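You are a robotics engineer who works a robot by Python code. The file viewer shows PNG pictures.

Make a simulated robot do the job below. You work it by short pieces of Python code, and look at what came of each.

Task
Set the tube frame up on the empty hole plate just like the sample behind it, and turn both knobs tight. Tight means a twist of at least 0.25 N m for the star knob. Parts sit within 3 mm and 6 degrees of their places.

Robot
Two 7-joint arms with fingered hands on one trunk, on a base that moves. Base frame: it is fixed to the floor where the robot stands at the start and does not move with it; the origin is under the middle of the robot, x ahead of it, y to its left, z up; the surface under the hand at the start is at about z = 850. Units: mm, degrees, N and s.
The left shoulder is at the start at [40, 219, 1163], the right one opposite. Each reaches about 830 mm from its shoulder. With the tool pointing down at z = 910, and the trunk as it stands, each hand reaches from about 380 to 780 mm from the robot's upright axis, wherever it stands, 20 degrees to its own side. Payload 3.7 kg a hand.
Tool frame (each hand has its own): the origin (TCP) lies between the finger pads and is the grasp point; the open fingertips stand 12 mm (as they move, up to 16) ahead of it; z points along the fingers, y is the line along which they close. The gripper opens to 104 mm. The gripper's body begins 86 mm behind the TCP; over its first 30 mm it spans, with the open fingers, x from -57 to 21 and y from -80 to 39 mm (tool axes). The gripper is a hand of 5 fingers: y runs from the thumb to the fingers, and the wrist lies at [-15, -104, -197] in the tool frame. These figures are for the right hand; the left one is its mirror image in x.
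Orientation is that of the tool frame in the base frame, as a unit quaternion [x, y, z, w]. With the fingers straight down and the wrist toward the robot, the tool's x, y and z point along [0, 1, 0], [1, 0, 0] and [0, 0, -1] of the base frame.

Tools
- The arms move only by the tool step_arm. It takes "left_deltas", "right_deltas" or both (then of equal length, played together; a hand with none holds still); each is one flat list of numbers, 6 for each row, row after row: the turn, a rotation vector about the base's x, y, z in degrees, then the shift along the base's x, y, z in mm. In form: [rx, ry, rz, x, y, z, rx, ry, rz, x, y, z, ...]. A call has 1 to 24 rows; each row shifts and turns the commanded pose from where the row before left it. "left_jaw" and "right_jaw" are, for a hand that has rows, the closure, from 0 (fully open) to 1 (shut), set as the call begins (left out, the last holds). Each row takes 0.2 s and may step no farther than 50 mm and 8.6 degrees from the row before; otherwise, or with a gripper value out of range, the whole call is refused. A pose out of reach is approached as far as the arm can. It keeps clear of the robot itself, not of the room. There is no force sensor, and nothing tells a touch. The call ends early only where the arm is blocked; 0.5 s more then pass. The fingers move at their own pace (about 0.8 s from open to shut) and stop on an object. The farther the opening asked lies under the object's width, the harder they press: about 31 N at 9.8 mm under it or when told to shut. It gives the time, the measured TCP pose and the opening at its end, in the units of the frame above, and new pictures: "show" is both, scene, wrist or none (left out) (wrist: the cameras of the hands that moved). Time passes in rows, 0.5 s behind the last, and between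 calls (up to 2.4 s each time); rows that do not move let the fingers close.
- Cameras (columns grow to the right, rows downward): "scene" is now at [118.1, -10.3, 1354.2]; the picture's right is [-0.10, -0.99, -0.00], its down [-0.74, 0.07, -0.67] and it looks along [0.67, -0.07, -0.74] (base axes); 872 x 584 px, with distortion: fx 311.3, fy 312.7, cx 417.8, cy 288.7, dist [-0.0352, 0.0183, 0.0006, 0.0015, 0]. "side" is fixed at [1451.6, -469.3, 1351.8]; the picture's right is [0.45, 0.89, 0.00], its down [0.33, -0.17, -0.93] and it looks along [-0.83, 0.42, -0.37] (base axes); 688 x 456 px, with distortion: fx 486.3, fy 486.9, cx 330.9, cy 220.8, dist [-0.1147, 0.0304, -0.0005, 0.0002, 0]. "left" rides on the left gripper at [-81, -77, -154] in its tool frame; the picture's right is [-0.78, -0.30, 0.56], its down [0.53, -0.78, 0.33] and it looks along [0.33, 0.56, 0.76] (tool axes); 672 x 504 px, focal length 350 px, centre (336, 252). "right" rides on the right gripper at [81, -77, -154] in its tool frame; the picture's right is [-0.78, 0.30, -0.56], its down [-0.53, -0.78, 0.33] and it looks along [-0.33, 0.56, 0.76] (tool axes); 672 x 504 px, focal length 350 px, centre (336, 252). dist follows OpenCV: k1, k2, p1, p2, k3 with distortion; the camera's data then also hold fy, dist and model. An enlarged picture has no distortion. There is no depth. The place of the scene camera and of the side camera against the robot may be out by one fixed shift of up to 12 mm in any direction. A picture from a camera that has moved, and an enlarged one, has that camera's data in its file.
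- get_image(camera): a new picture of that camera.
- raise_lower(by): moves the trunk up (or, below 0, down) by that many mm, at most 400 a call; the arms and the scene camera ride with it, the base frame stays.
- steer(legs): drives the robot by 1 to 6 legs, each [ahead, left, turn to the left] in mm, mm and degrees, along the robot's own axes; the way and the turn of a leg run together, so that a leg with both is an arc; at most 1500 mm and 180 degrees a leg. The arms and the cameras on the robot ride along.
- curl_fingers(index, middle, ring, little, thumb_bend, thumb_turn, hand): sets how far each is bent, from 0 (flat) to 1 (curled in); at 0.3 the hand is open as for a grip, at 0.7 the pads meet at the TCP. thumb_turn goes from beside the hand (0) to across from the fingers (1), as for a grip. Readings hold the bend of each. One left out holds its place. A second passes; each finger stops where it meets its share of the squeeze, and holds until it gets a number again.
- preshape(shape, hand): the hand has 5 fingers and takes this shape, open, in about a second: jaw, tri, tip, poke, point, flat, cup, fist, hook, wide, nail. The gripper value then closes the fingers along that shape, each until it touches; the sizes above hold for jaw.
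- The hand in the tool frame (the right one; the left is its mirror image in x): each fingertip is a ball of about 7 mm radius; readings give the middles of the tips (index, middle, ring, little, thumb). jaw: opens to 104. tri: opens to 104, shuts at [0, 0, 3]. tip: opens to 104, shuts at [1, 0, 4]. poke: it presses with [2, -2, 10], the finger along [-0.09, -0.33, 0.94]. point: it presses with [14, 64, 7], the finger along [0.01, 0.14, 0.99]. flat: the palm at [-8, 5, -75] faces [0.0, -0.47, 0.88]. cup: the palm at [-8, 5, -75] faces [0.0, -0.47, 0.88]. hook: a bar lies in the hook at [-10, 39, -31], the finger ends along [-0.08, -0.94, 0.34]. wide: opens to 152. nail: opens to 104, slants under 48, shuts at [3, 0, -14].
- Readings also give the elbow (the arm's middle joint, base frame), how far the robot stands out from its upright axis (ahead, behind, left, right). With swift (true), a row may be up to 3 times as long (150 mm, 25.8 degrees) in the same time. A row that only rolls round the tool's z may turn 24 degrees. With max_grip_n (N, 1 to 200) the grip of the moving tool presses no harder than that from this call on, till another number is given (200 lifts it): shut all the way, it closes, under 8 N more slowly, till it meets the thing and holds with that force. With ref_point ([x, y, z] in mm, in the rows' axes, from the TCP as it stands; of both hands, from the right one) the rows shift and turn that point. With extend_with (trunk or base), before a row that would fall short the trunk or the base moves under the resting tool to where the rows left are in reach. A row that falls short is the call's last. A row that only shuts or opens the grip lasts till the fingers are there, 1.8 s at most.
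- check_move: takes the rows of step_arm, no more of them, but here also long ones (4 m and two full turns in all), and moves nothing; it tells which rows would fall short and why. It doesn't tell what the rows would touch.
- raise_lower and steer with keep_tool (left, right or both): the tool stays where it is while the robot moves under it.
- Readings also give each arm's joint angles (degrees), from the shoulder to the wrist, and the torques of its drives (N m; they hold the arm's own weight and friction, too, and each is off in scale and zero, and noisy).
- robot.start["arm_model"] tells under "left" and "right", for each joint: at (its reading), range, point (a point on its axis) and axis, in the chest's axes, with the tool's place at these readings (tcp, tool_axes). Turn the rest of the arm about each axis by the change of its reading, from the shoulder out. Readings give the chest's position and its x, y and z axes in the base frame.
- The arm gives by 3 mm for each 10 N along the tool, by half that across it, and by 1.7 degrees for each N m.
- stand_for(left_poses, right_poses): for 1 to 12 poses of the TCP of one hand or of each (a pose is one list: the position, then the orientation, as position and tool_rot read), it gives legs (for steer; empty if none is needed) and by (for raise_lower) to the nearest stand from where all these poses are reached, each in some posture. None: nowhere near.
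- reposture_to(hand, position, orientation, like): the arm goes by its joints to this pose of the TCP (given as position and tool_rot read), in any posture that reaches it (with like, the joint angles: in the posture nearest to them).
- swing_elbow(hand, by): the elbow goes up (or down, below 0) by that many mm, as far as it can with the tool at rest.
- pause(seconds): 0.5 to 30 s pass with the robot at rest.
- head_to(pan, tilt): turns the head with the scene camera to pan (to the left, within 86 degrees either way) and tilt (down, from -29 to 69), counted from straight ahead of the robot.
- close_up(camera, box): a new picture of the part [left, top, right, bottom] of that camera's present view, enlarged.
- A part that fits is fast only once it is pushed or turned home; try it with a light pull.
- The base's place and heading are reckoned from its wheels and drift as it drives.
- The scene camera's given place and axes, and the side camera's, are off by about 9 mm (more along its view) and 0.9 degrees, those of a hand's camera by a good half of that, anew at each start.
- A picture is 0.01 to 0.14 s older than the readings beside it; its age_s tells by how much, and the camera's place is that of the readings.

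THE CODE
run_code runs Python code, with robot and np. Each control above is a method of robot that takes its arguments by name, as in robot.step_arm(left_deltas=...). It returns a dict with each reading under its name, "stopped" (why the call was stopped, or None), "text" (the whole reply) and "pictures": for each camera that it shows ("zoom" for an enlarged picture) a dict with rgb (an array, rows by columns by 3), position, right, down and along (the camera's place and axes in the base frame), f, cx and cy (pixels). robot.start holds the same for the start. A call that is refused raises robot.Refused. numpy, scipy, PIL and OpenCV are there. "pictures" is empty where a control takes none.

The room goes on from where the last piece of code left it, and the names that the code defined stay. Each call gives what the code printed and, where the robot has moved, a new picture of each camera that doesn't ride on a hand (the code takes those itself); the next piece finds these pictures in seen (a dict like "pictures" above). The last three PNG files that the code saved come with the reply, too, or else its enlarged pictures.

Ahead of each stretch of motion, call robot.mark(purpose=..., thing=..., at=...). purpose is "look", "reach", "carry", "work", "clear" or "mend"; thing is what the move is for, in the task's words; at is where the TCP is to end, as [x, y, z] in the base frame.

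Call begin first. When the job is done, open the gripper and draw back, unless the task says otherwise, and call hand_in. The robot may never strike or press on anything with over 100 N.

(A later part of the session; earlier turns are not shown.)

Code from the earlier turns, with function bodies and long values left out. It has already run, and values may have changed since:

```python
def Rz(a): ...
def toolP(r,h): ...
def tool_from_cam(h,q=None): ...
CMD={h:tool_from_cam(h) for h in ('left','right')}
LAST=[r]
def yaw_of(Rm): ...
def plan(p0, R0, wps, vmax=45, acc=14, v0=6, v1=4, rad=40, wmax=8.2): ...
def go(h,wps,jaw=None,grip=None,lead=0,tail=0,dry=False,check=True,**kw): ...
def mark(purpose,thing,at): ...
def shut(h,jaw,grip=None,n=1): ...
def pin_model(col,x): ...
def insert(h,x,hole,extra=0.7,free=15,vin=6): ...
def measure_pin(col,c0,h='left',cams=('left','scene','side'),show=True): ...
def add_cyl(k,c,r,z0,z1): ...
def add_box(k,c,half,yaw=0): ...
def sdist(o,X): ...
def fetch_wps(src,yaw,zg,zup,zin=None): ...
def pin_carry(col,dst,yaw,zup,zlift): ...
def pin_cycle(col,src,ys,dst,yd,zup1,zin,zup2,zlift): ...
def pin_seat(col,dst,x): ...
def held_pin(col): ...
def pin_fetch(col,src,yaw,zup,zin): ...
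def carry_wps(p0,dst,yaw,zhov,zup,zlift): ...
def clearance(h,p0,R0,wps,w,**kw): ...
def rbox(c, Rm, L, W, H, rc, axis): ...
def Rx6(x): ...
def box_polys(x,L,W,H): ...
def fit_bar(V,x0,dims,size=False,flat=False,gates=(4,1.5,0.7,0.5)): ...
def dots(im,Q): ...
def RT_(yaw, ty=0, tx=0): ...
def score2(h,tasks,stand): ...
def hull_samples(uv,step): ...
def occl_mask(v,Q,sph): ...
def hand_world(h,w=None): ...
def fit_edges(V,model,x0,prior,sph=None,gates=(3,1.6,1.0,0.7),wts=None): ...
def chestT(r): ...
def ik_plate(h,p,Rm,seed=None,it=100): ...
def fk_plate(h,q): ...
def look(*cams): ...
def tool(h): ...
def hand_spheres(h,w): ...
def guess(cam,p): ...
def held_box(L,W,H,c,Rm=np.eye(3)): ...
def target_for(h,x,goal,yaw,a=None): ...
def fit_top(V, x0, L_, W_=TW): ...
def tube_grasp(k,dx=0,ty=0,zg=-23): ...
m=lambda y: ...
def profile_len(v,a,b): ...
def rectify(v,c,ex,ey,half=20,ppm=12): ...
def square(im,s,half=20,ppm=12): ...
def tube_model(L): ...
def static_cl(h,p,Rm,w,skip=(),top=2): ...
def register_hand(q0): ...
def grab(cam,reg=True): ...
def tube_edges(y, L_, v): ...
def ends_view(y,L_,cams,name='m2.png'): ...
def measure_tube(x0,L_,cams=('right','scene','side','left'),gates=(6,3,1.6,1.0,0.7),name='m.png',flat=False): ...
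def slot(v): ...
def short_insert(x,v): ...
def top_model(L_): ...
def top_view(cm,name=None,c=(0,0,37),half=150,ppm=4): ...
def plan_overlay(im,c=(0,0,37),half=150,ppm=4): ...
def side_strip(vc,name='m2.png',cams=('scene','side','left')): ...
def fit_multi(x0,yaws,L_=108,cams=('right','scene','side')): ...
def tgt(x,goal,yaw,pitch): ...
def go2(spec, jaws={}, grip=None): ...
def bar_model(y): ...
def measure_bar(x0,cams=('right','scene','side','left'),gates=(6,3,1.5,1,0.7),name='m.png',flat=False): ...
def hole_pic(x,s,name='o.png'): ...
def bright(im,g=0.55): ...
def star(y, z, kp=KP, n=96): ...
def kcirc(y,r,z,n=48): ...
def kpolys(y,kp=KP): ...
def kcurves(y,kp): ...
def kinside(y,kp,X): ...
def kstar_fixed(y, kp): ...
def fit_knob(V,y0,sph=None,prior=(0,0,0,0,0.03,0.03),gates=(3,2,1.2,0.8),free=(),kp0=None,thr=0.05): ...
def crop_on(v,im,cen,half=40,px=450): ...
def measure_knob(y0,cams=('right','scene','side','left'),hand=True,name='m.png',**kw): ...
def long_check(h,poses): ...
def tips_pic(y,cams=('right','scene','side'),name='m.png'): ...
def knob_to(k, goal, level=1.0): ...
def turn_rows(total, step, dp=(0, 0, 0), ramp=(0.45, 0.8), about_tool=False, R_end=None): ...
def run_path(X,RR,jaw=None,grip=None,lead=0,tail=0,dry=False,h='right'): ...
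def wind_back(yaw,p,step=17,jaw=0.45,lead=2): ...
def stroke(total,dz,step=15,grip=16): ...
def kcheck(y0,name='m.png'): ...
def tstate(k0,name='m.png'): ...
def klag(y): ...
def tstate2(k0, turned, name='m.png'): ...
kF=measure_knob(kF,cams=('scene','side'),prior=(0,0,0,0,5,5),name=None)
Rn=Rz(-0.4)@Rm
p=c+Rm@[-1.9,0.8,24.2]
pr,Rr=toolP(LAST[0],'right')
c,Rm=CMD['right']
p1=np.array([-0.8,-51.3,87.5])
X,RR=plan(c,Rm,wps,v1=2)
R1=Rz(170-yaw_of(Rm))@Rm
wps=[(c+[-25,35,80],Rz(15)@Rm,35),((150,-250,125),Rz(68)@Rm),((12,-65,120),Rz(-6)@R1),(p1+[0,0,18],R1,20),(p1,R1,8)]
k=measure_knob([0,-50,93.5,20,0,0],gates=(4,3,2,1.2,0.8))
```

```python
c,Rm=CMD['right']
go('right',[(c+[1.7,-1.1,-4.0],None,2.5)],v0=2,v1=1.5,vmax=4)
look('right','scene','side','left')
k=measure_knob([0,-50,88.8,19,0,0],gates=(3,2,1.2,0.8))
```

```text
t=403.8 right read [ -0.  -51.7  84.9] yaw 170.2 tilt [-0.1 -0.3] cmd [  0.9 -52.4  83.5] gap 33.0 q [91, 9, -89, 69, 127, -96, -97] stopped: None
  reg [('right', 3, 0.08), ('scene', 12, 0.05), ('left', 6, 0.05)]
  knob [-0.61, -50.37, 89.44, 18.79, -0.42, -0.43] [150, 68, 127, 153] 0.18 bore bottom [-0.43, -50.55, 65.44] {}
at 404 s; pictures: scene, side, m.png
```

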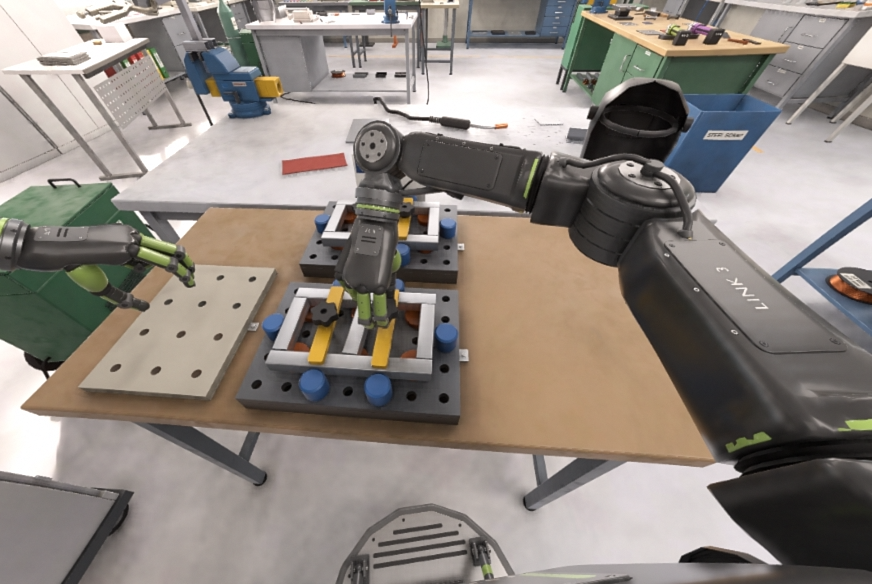

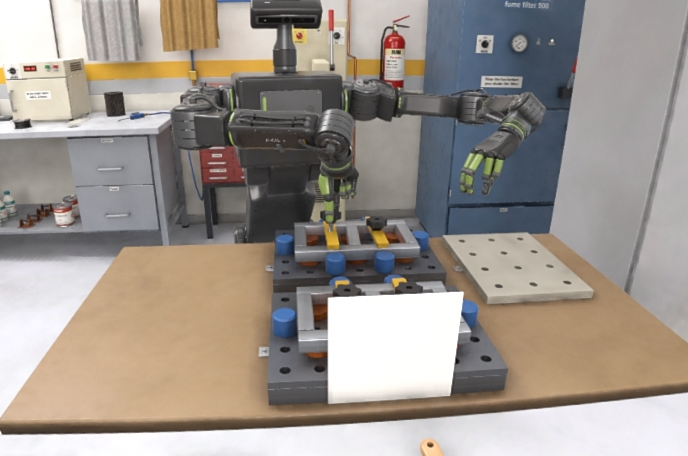

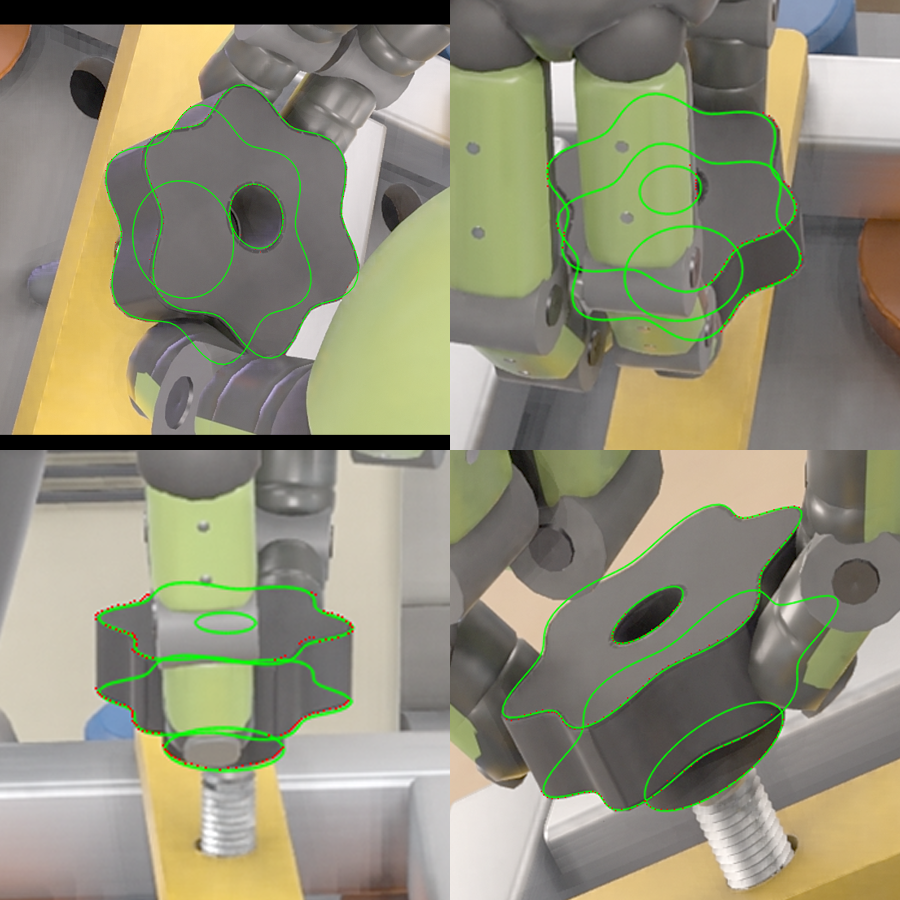

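```python
c,Rm=CMD['right']
go('right',[(c+[0.45,0.5,-1.2],None,1.5),(c+[0.45,0.5,-5.4],None,2)],v0=1.5,v1=1.5,vmax=4,rad=0.3)
look('right','scene','side','left')
k=measure_knob([0,-50,85,19,0,0],gates=(3,2,1.2,0.8)); print(k[2]-CMD['right'][0][2])
if k[2]<85.6:
    c,Rm=CMD['right']
    go('right',[(c+[-k[0]*0.7,-(k[1]+50)*0.7,-(k[2]-76.7+2.8)],None,3)],v0=2,v1=1.5,vmax=4)
    k=kcheck([0,-50,76.7,19,0,0])
```

```text
t=404.7 right read [  1.3 -49.6  78.5] yaw 170.2 tilt [-0.1 -0.3] cmd [  1.3 -51.9  78.1] gap 33.0 q [90, 9, -90, 68, 127, -96, -97] stopped: None
  reg [('right', 3, 0.1), ('scene', 12, 0.05), ('left', 5, 0.03)]
  knob [0.14, -50.04, 82.97, 19.56, -0.04, -0.24] [146, 65, 130, 148] 0.19 bore bottom [0.23, -50.06, 58.97] {}
4.869120680518961
t=405.8 right read [  0.6 -50.   71.4] yaw 170.3 tilt [0. 0.] cmd [  1.3 -51.9  69. ] gap 32.6 q [90, 9, -91, 68, 127, -95, -98] stopped: None
  reg [('right', 3, 0.04), ('scene', 13, 0.05), ('left', 5, 0.06)]
  knob [-0.36, -49.44, 76.66, 19.39, -0.26, -0.52] [148, 61, 132, 146] 0.19 bore bottom [-0.14, -49.55, 52.66] {}
  top-cmd 7.62 [15.15, 0.33, 3.59, -0.7, -0.05, -0.44, 0.07] [[9.3, 23.0, 4.1], [-8.0, 23.2, 3.5], [-24.9, -4.0, -66.3], [-37.5, -5.1, -70.6], [-0.3, -25.2, 4.0]]
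at 406 s; pictures: scene, side, m.png
```

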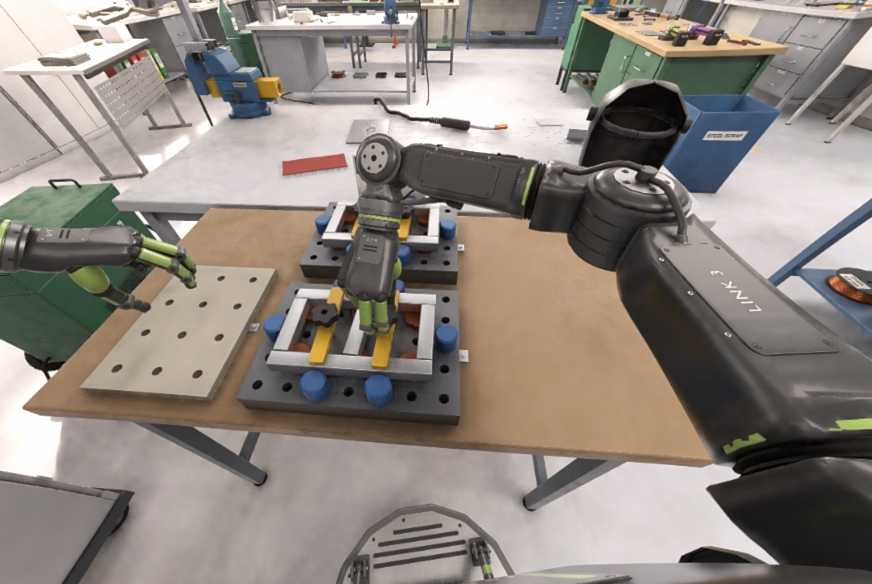

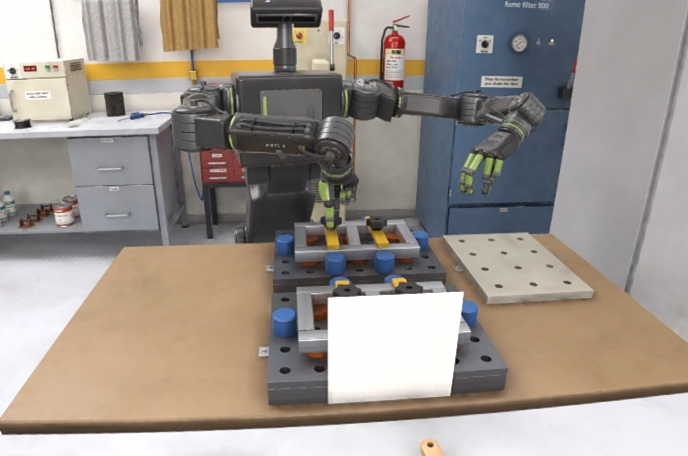

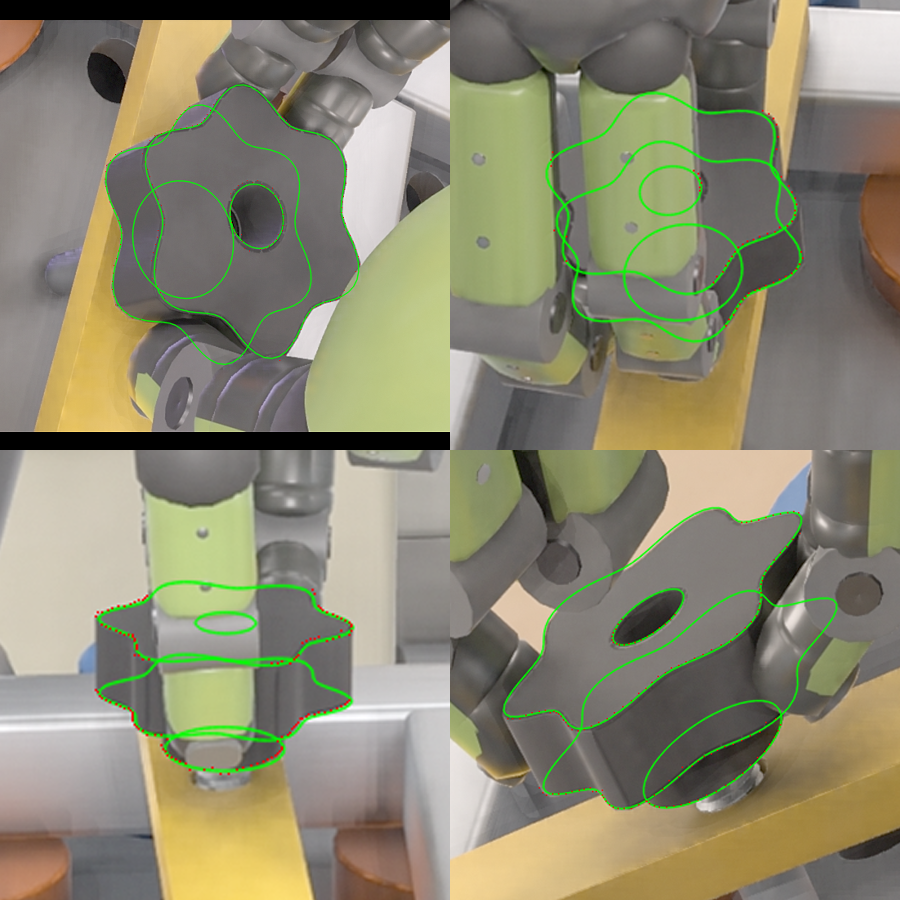

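```python
mark('work','second star knob',(0,-50,68))
X,RR=turn_rows(-240,11.5,(-0.6,0,-0.4)); run_path(X,RR)
k=kcheck(k+[0.3,-0.5,-1,0,0,0]); tool('right')
```

```text
t=410.7 right read [  0.  -50.2  70.8] yaw -69.5 tilt [ 0.  -0.1] cmd [  0.7 -51.9  68.6] gap 33.4 q [100, -5, -101, 83, 93, -115, 166] stopped: None
  reg [('right', 4, 0.02), ('scene', 11, 0.05), ('left', 6, 0.04)]
  knob [-0.28, -49.86, 75.82, 21.11, -0.61, 0.43] [141, 74, 183, 118] 0.27 bore bottom [-0.46, -50.12, 51.82] {}
  top-cmd 7.19 [14.85, 1.41, 4.38, -1.69, -0.38, -0.72, 0.15] [[9.3, 23.0, 4.1], [-8.0, 23.2, 3.5], [-24.9, -4.0, -66.3], [-37.5, -5.1, -70.6], [-0.4, -26.8, 3.0]]
  tool cam [  0.4 -52.6  70.6] yaw -69.61 [ 0.1 -0.2] cam-read [ 0.3 -2.4 -0.2] cam-cmd [-0.3 -0.7  2. ]
at 411 s; pictures: scene, side, m.png
```

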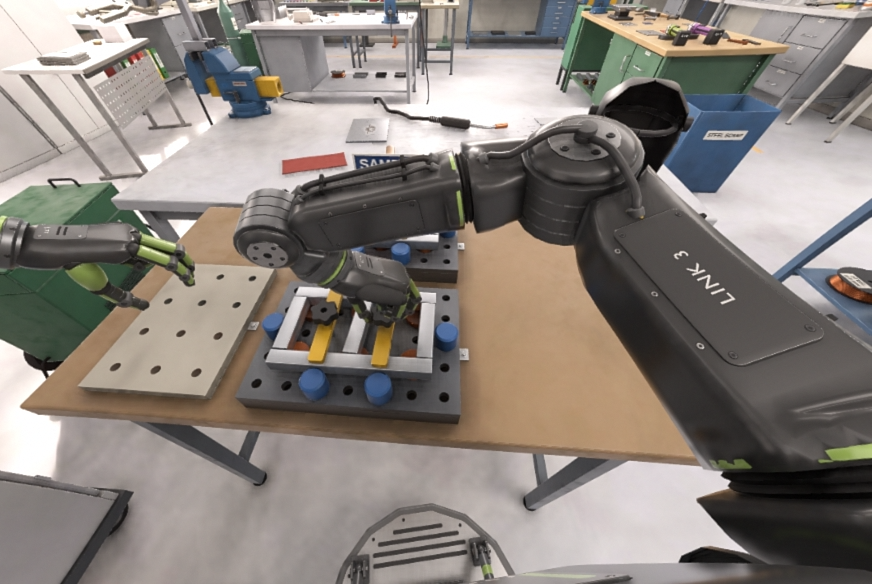

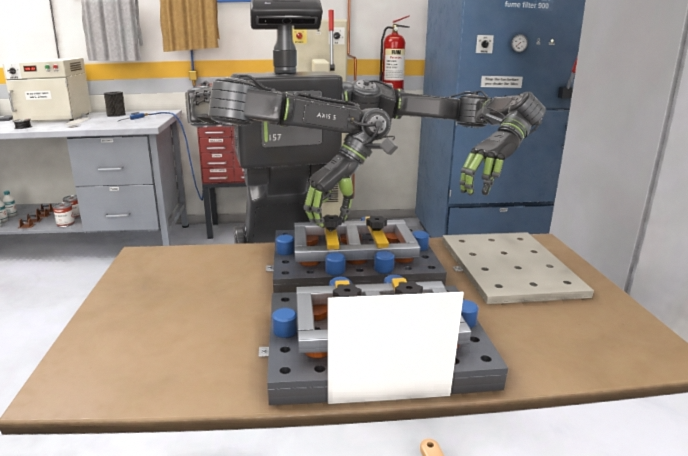

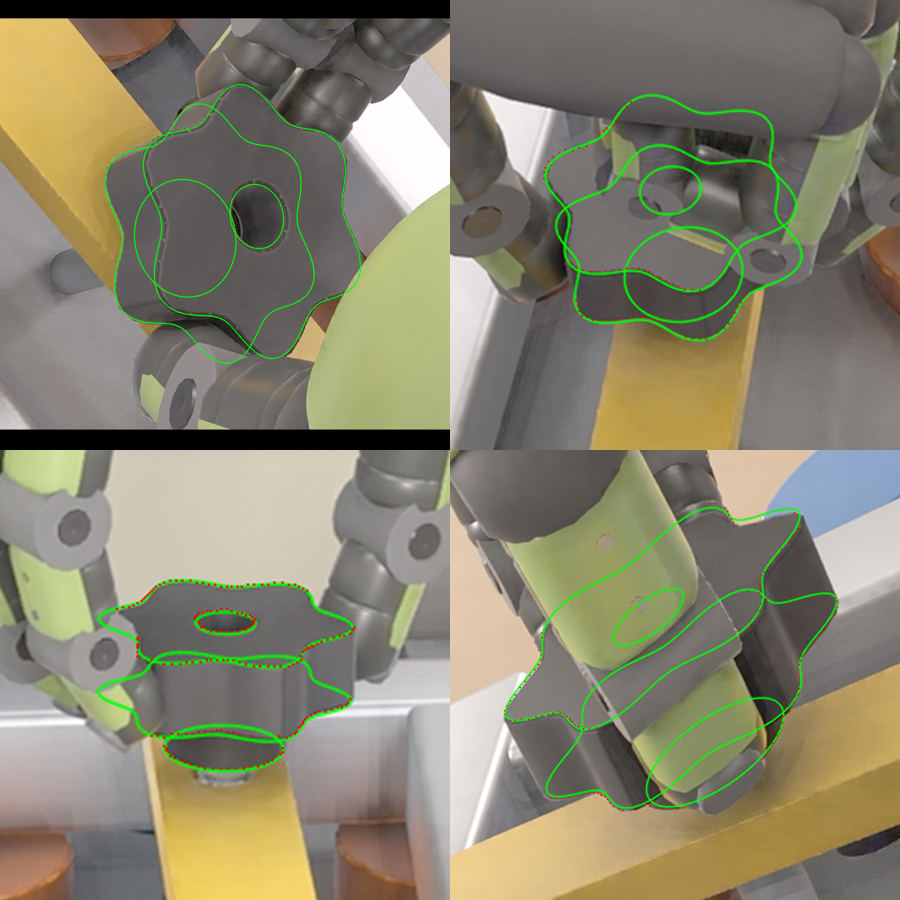

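```python
zoff=0.0
def cycle(k,start,total,xy=(0.6,-51.8),grip=16):
    global zoff
    r=wind_back(start,(*xy,k[2]-4.3-zoff),jaw=0.47,step=17)
    e=toolP(r,'right')[0]-CMD['right'][0]; zoff+=0.7*(e[2]-zoff)
    stroke(total,total/240*1.1,step=13,grip=grip)
    y=kcheck(k+[0,0,total/240,total%60 if total%60<30 else total%60-60,0,0]); print('  zoff %.1f lag %.1f drop %.2f'%(zoff,klag(y),k[2]-y[2])); return y
z0=k[2]; k=cycle(k,171,-229)
for i in range(2):
    if not 0.6<z0-k[2]<1.4 or abs(klag(k))>6: print('unexpected'); break
    z0=k[2]; k=cycle(k,182+0.5*klag(k),-240)
```

```text
t=415.9 right read [  1.9 -51.   73.4] yaw 171.6 tilt [0. 0.] cmd [  0.6 -51.8  71.5] gap 54.5 q [90, 9, -89, 68, 126, -97, -98] stopped: None
t=417.4 right read [  1.7 -50.5  73.2] yaw 171.6 tilt [ 0.1 -0.1] cmd [  0.6 -51.8  71.5] gap 35.9 q [90, 9, -89, 68, 126, -97, -98] stopped: None
  tips [[9.2, 24.5, 2.5], [-8.6, 23.4, 4.2], [-24.7, -7.4, -60.7], [-35.9, -7.9, -66.4], [0.0, -25.7, 2.9]]
t=421.8 right read [  1.2 -51.   71.8] yaw -58.1 tilt [-0.2 -0.1] cmd [  0.6 -51.8  70.5] gap 34.2 q [101, -4, -102, 89, 88, -113, 158] stopped: None
  reg [('right', 6, 0.04), ('scene', 11, 0.05), ('left', 6, 0.08)]
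  knob [-0.2, -49.9, 75.1, 32.27, -1.84, 0.42] [140, 110, 154, 79] 0.24 bore bottom [-0.38, -50.67, 51.12] {}
  top-cmd 4.63 [14.31, 0.55, 4.87, -0.7, 0.56, -0.99, 0.0] [[8.9, 23.6, 4.1], [-9.5, 22.7, 3.9], [-24.9, -3.8, -65.0], [-37.4, -5.4, -71.4], [0.0, -25.7, 2.9]]
  zoff 1.3 lag 0.3 drop 0.72
t=426.8 right read [  1.1 -51.4  68.7] yaw -177.2 tilt [-0.2 -0. ] cmd [  0.6 -51.8  69.5] gap 55.3 q [89, 5, -89, 64, 124, -103, -108] stopped: None
t=428.5 right read [  1.  -51.   68.6] yaw -177.4 tilt [-0.2 -0. ] cmd [  0.6 -51.8  69.5] gap 34.8 q [89, 5, -89, 64, 124, -103, -108] stopped: None
  tips [[9.0, 22.5, 3.9], [-8.7, 24.2, 4.8], [-24.7, -8.0, -60.5], [-36.4, -8.2, -66.6], [1.2, -26.2, 3.1]]
t=432.9 right read [  0.3 -50.6  68.6] yaw -57.7 tilt [-0.1 -0.3] cmd [  0.6 -51.8  68.4] gap 34.5 q [100, -3, -101, 89, 87, -113, 158] stopped: None
  reg [('right', 6, 0.19), ('scene', 11, 0.04), ('left', 6, 0.07)]
  knob [-0.16, -49.94, 73.95, 34.33, -1.66, 0.6] [133, 104, 151, 78] 0.23 bore bottom [-0.42, -50.64, 49.96] {}
  top-cmd 5.56 [14.86, 1.38, 4.65, -0.56, 0.51, -1.62, -0.02] [[9.4, 22.8, 4.1], [-9.0, 23.0, 2.4], [-25.9, -4.3, -65.5], [-37.0, -5.0, -70.2], [1.2, -26.2, 3.1]]
  zoff -0.2 lag 2.2 drop 1.15
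t=438.0 right read [  1.6 -50.8  69.6] yaw -176.2 tilt [-0.2 -0.3] cmd [  0.6 -51.8  69.8] gap 55.0 q [90, 4, -92, 63, 125, -103, -110] stopped: None
t=439.7 right read [  1.2 -50.6  69.3] yaw -176.4 tilt [-0.2 -0.4] cmd [  0.6 -51.8  69.8] gap 32.6 q [90, 4, -92, 63, 125, -103, -110] stopped: None
  tips [[8.6, 23.1, 3.7], [-9.2, 23.4, 3.4], [-24.6, -7.3, -60.4], [-36.2, -8.2, -66.1], [0.3, -25.3, 3.2]]
t=444.1 right read [  1.1 -49.7  68.5] yaw -56.6 tilt [0. 0.] cmd [  0.6 -51.8  68.7] gap 31.1 q [101, -3, -102, 90, 88, -112, 158] stopped: None
  reg [('right', 6, 0.17), ('scene', 11, 0.04), ('left', 6, 0.04)]
  knob [-0.2, -49.86, 73.03, 32.72, -0.88, 0.32] [122, 115, 161, 109] 0.25 bore bottom [-0.33, -50.22, 49.03] {}
  top-cmd 4.32 [14.83, 1.69, 4.91, -1.24, 0.01, -0.8, 0.12] [[9.0, 22.8, 4.0], [-9.1, 23.5, 4.4], [-24.7, -3.5, -65.1], [-37.0, -6.8, -69.8], [-0.1, -26.2, 2.6]]
  zoff -0.2 lag -0.4 drop 0.92
at 444 s; pictures: scene, side, m.png
```

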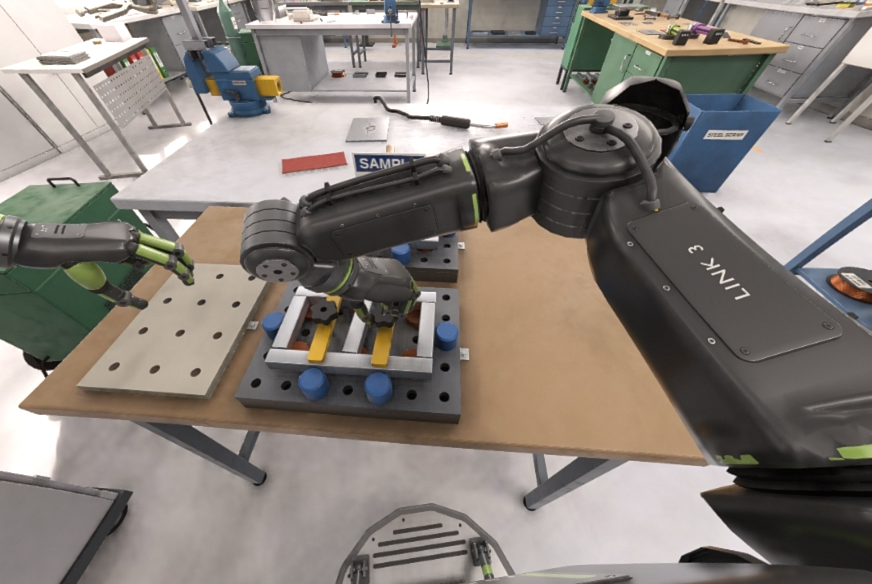

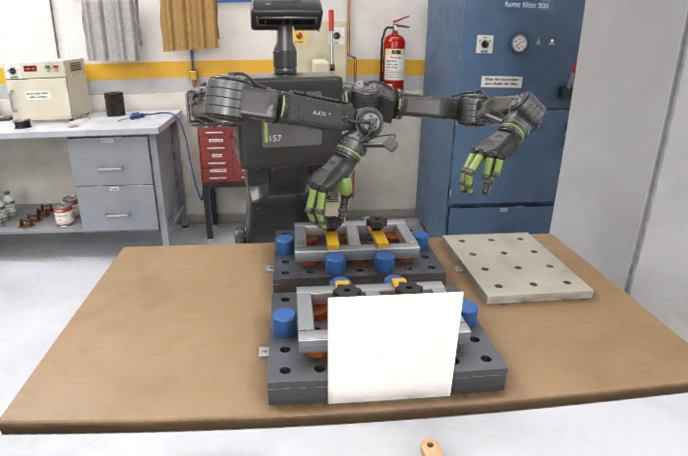

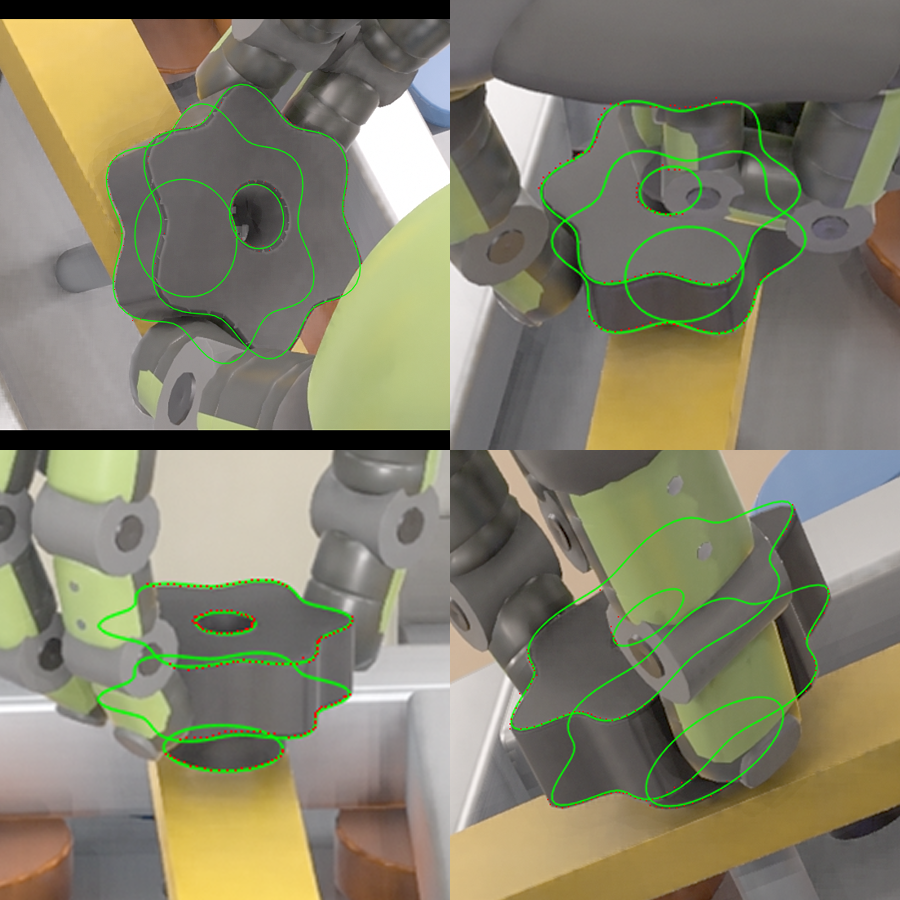

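```python
z0=k[2]; k=cycle(k,182.7,-240)
if 0.6<z0-k[2]<1.4 and abs(klag(k))<6:
    z0=k[2]; k=cycle(k,182.7+0.5*klag(k),-240)
    k=tstate2(k,0)
    xr=measure_bar([0,-50,42,0,3,0],name='n.png')
```

```text
t=449.1 right read [  1.5 -50.1  68.1] yaw -176.5 tilt [-0.4  0.1] cmd [  0.6 -51.8  68.9] gap 55.8 q [89, 4, -90, 63, 124, -103, -109] stopped: None
t=450.8 right read [  1.1 -49.9  67.6] yaw -176.7 tilt [-0.2  0.1] cmd [  0.6 -51.8  68.9] gap 34.0 q [89, 5, -90, 64, 124, -103, -109] stopped: None
  tips [[10.0, 24.4, 4.1], [-8.5, 23.7, 4.0], [-24.6, -7.2, -60.8], [-36.3, -7.3, -67.3], [0.8, -26.0, 3.0]]
t=455.4 right read [  1.4 -51.4  66.8] yaw -56.7 tilt [ 0.  -0.3] cmd [  0.6 -51.8  67.8] gap 32.0 q [100, -4, -102, 90, 87, -112, 158] stopped: None
  reg [('right', 6, 0.16), ('scene', 11, 0.04), ('left', 6, 0.05)]
  knob [-0.18, -49.89, 71.96, 34.61, -1.3, 0.87] [125, 108, 155, 91] 0.26 bore bottom [-0.54, -50.44, 47.97] {}
  top-cmd 4.14 [14.3, 1.66, 4.8, -0.67, 0.4, -0.71, 0.09] [[8.2, 22.8, 3.5], [-8.8, 22.5, 4.8], [-24.5, -3.9, -65.8], [-36.5, -5.3, -70.6], [0.8, -26.0, 3.0]]
  zoff -0.6 lag 1.9 drop 1.07
t=460.4 right read [  1.  -51.2  66.7] yaw -175.7 tilt [-0.   0.2] cmd [  0.6 -51.8  68.3] gap 55.5 q [89, 4, -90, 64, 124, -103, -110] stopped: None
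t=461.9 right read [  1.  -50.8  65.9] yaw -175.9 tilt [0.1 0.1] cmd [  0.6 -51.8  68.3] gap 32.0 q [89, 5, -90, 64, 124, -103, -110] stopped: None
  tips [[8.5, 22.8, 4.0], [-8.3, 23.2, 3.9], [-25.1, -6.4, -60.0], [-36.0, -6.2, -65.9], [-0.3, -25.5, 2.9]]
t=466.3 right read [  1.1 -50.8  65.7] yaw -56.1 tilt [-0.1 -0.3] cmd [  0.6 -51.8  67.2] gap 31.0 q [100, -3, -101, 90, 86, -113, 157] stopped: None
  reg [('right', 6, 0.15), ('scene', 11, 0.05), ('left', 6, 0.06)]
  knob [-0.23, -49.88, 70.99, 34.94, -1.29, 0.72] [135, 114, 153, 102] 0.26 bore bottom [-0.54, -50.42, 47.0] {}
  top-cmd 3.80 [13.84, 0.8, 4.47, -0.79, 0.31, -0.86, 0.06] [[9.6, 21.5, 3.7], [-7.5, 21.6, 4.5], [-24.9, -4.0, -66.7], [-36.6, -5.0, -70.4], [0.4, -27.7, 2.8]]
  zoff -1.3 lag 1.3 drop 0.97
  reg [('right', 6, 0.15), ('scene', 11, 0.05), ('left', 6, 0.07)]
  reg [('right', 6, 0.15), ('scene', 11, 0.05), ('left', 6, 0.07)]
  knob [-0.22, -49.86, 71.01, 35.14, -1.28, 0.7] [132, 114, 156, 101] 0.25 bore bottom [-0.51, -50.4, 47.02] {}
  hand lag read 0.22 cam 0.34 | knob lag 1.5 [13.84, 0.8, 4.47, -0.79, 0.31, -0.86, 0.06] [[9.6, 21.5, 3.7], [-7.5, 21.6, 4.5], [0.4, -27.7, 2.8]]
  bar [0.74, -50.79, 41.04, -0.44, 3.3, 0.03] [48, 136, 44, 332] 0.16
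at 466 s; pictures: scene, side, m.png, n.png
```

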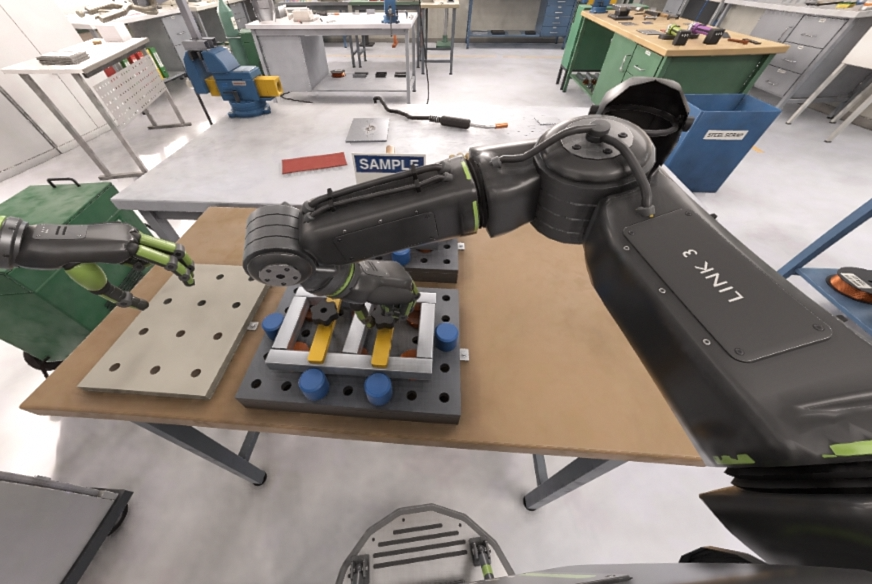

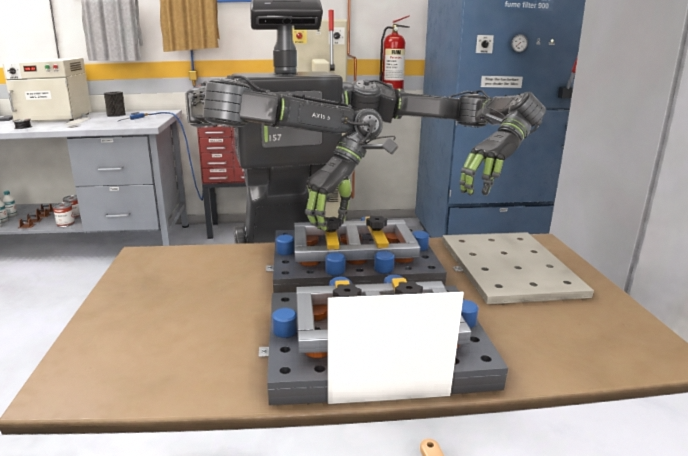

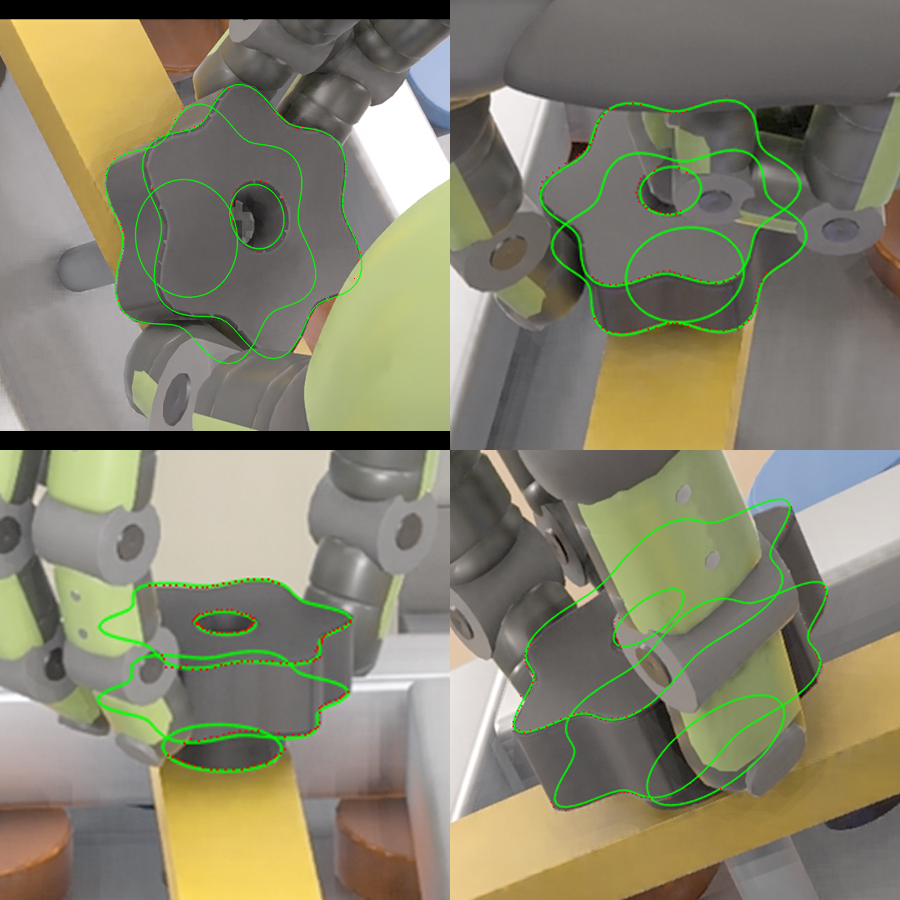

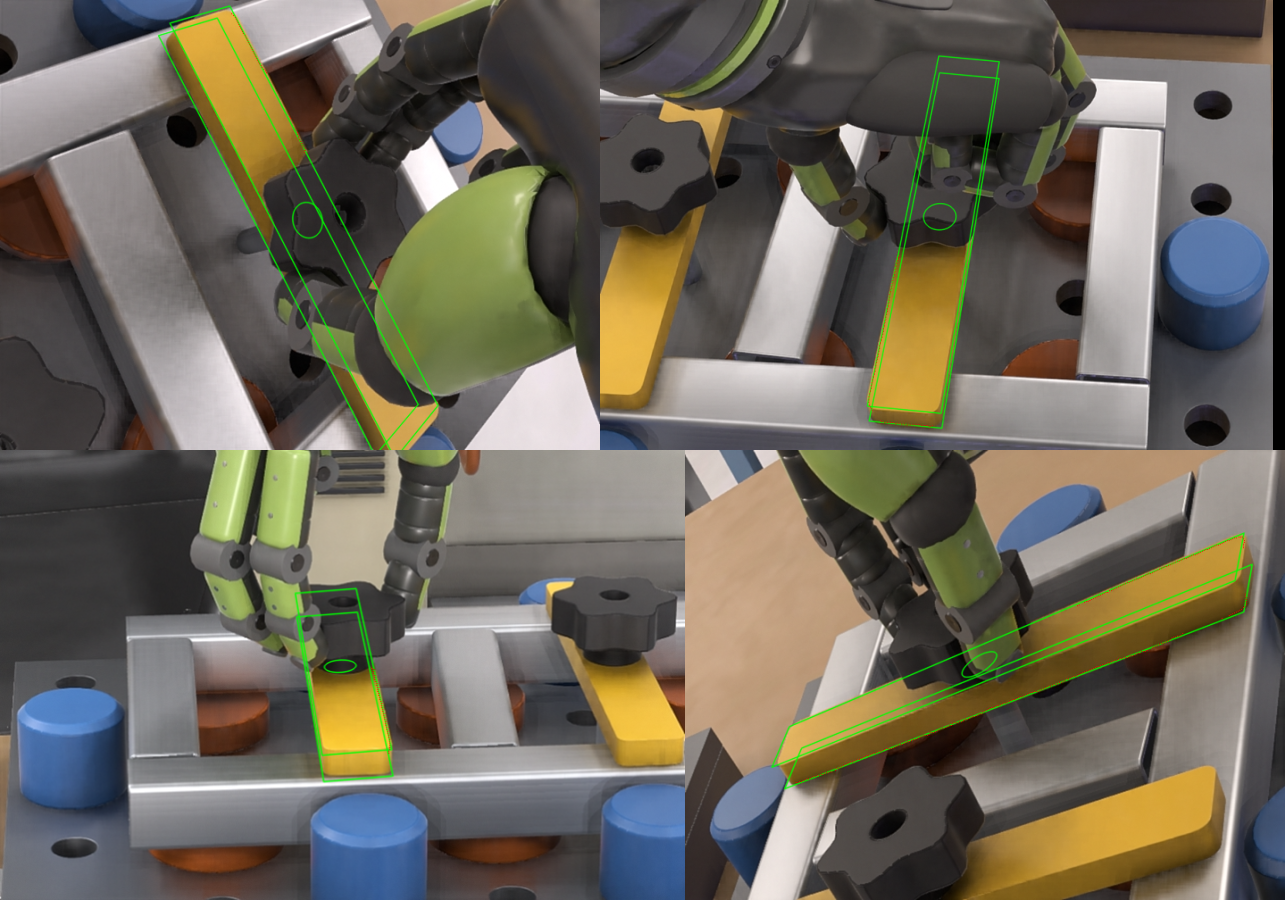

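```python
wind_back(125,(0.2,-51.6,70.8-4.3+1.3),jaw=0.47)
print('free lag',yaw_of(toolP(LAST[0],'right')[1])-125, LAST[0]['right_joint torques'])
shut('right',1.0,28)
def hlag(): return (yaw_of(tool_from_cam('right')[1])-yaw_of(CMD['right'][1])+180)%360-180
X,RR=turn_rows(-75,8,(0,0,-0.2)); run_path(X,RR)
k=tstate2(k,-75)
```

```text
t=471.2 right read [  2.6 -51.   65.8] yaw 125.6 tilt [-0.2 -0.4] cmd [  0.2 -51.6  67.8] gap 55.4 q [91, 24, -93, 89, 121, -65, -56] stopped: None
free lag 0.6126726145966472 [16.59, -0.32, 6.34, -0.48, 0.53, 0.29, 0.1]
t=472.9 right read [  2.3 -50.6  65.6] yaw 125.6 tilt [-0.2 -0.3] cmd [  0.2 -51.6  67.8] gap 31.7 q [91, 24, -93, 89, 121, -65, -56] stopped: None
  tips [[8.3, 23.8, 3.8], [-9.4, 23.9, 3.4], [-25.2, -6.3, -60.0], [-36.1, -7.7, -65.7], [0.3, -25.3, 3.0]]
t=475.6 right read [  0.9 -50.1  65.3] yaw 51.1 tilt [ 0.1 -0. ] cmd [  0.2 -51.6  67.6] gap 29.4 q [108, 26, -111, 118, 63, -51, 67] stopped: None
  reg [('right', 6, 0.58), ('scene', 9, 0.04), ('left', 6, 0.04)]
  reg [('right', 6, 0.58), ('scene', 9, 0.04), ('left', 6, 0.04)]
  knob [0.07, -49.86, 70.77, -32.9, -0.96, -1.39] [129, 107, 168, 128] 0.3 bore bottom [0.65, -50.26, 46.78] {}
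  hand lag read 1.06 cam 0.90 | knob lag 7.1 [15.62, 1.78, 5.8, -3.18, -1.0, -0.26, 0.17] [[9.8, 23.3, 3.6], [-7.6, 23.0, 5.0], [-1.7, -24.2, 2.6]]
at 476 s; pictures: scene, side, m.png
```

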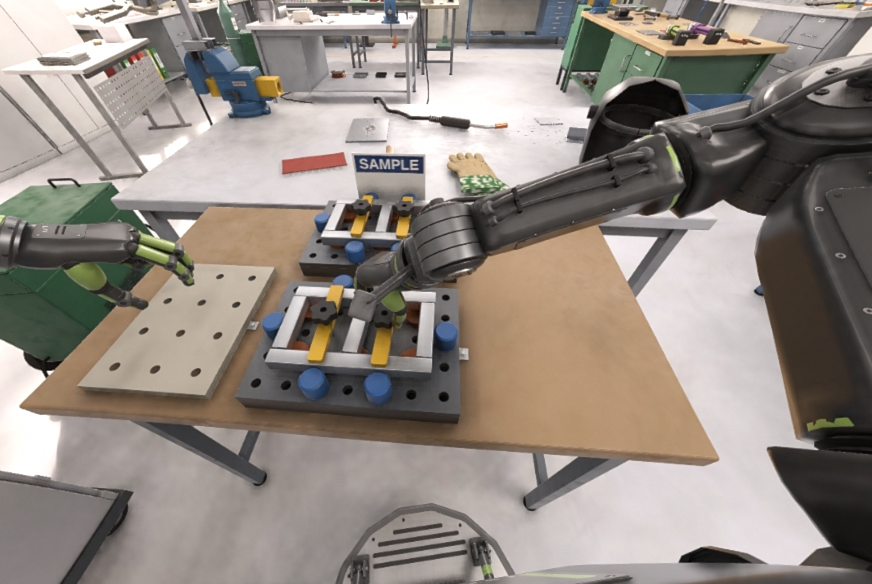

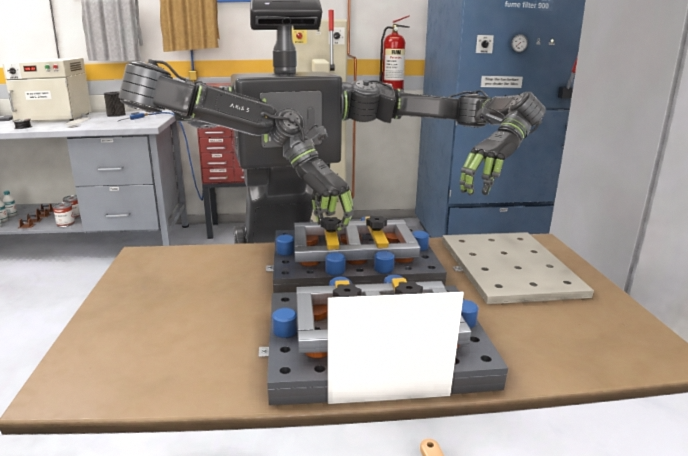

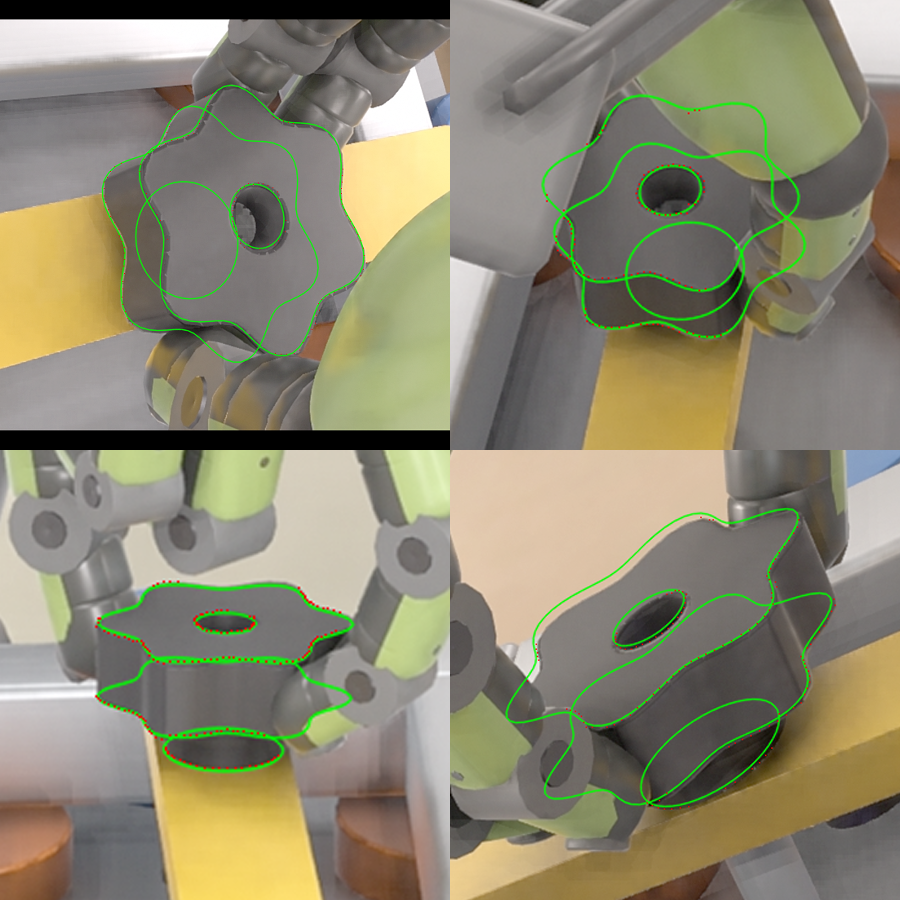

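```python
X,RR=turn_rows(-25,5,(0,0,-0.05)); run_path(X,RR)
k=tstate2(k,-25)
```

```text
t=477.5 right read [  1.1 -50.3  65.4] yaw 26.1 tilt [-0.2  0.1] cmd [  0.2 -51.6  67.5] gap 29.1 q [108, 19, -109, 119, 60, -70, 95] stopped: None
  reg [('right', 5, 0.06), ('scene', 9, 0.03), ('left', 6, 0.06)]
  reg [('right', 5, 0.06), ('scene', 9, 0.03), ('left', 6, 0.06)]
  knob [-0.26, -49.61, 70.47, -57.97, 0.0, 0.31] [110, 52, 95, 193] 0.26 bore bottom [-0.39, -49.61, 46.47] {}
  hand lag read 1.13 cam 0.99 | knob lag 7.0 [14.49, 0.79, 5.5, -1.94, -0.75, -0.44, 0.36] [[9.9, 22.2, 3.7], [-7.6, 23.0, 5.0], [-0.6, -24.4, 3.5]]
at 478 s; pictures: scene, side, m.png
```

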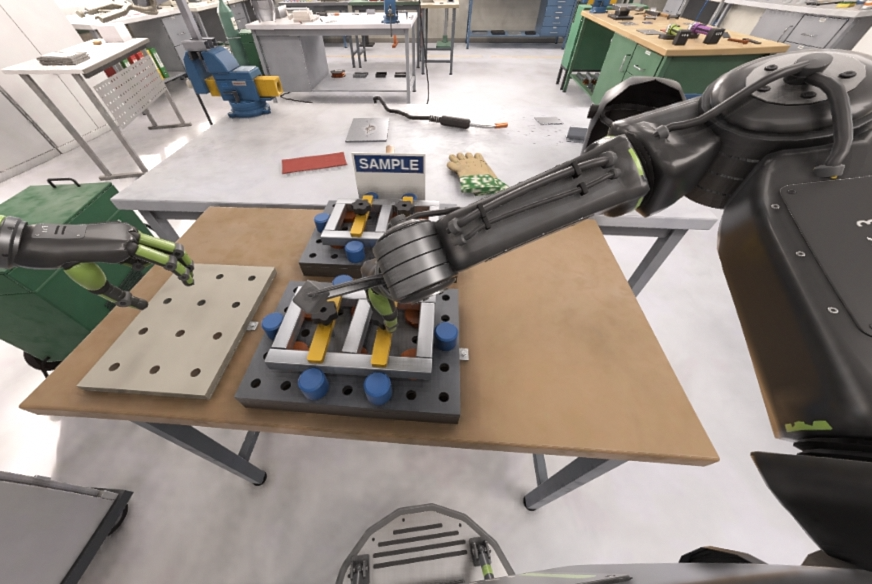

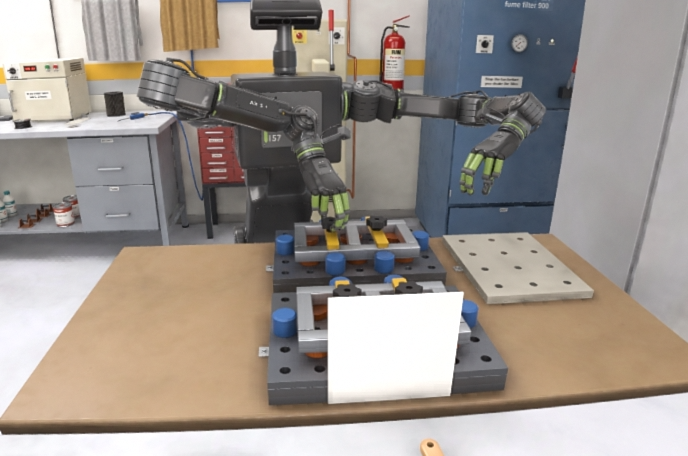

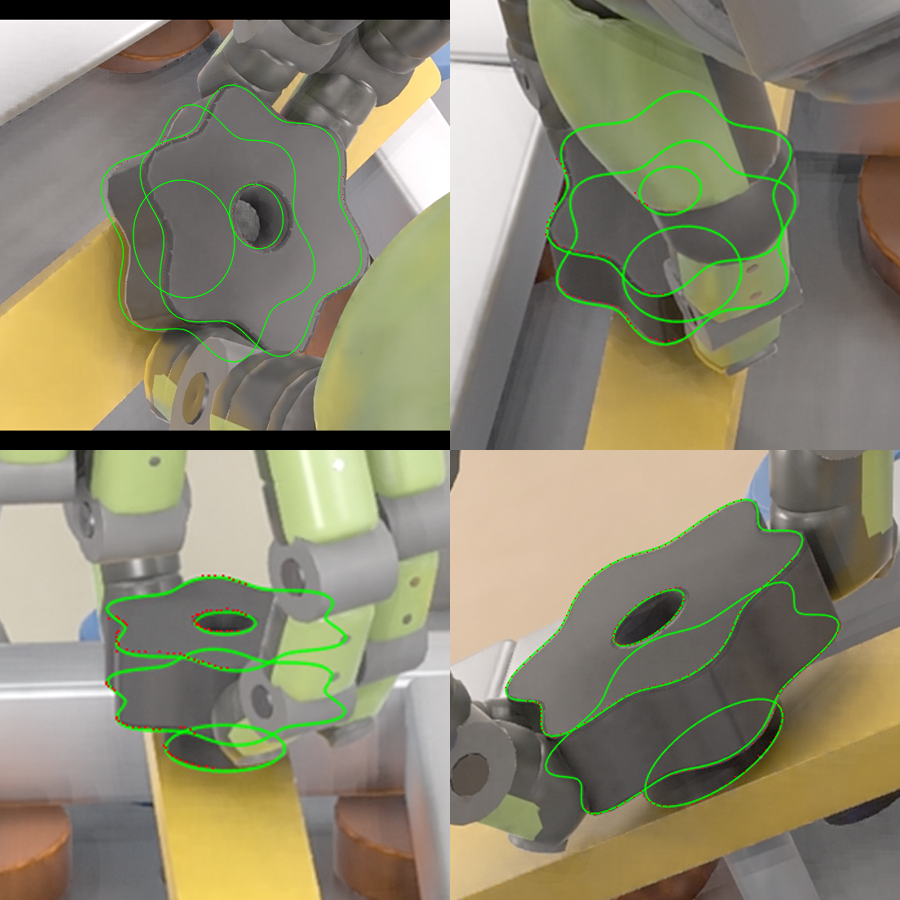

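```python
X,RR=turn_rows(-23,5,(0,0,-0.05)); run_path(X,RR)
k=tstate2(k,-23)
xr=measure_bar([0,-50,42,0,3,0],name='n.png')
```

```text
t=479.2 right read [  1.2 -50.3  65.2] yaw 3.6 tilt [-0.2 -0. ] cmd [  0.2 -51.6  67.5] gap 28.8 q [107, 11, -107, 115, 65, -84, 115] stopped: None
  reg [('right', 2, 0.0), ('scene', 9, 0.03), ('left', 6, 0.02)]
  reg [('right', 2, 0.0), ('scene', 9, 0.03), ('left', 6, 0.01)]
  knob [-0.15, -49.58, 70.27, -78.62, 0.07, 0.06] [57, 63, 37, 185] 0.17 bore bottom [-0.17, -49.55, 46.27] {}
  hand lag read 1.60 cam 1.59 | knob lag 9.4 [14.08, 2.09, 4.93, -2.78, -0.81, -0.66, 0.56] [[9.1, 21.5, 4.0], [-7.6, 23.0, 5.0], [-0.6, -24.4, 3.5]]
  bar [0.77, -49.55, 41.6, 0.41, 3.56, -0.56] [3, 151, 46, 333] 0.19
at 479 s; pictures: scene, side, m.png, n.png
```

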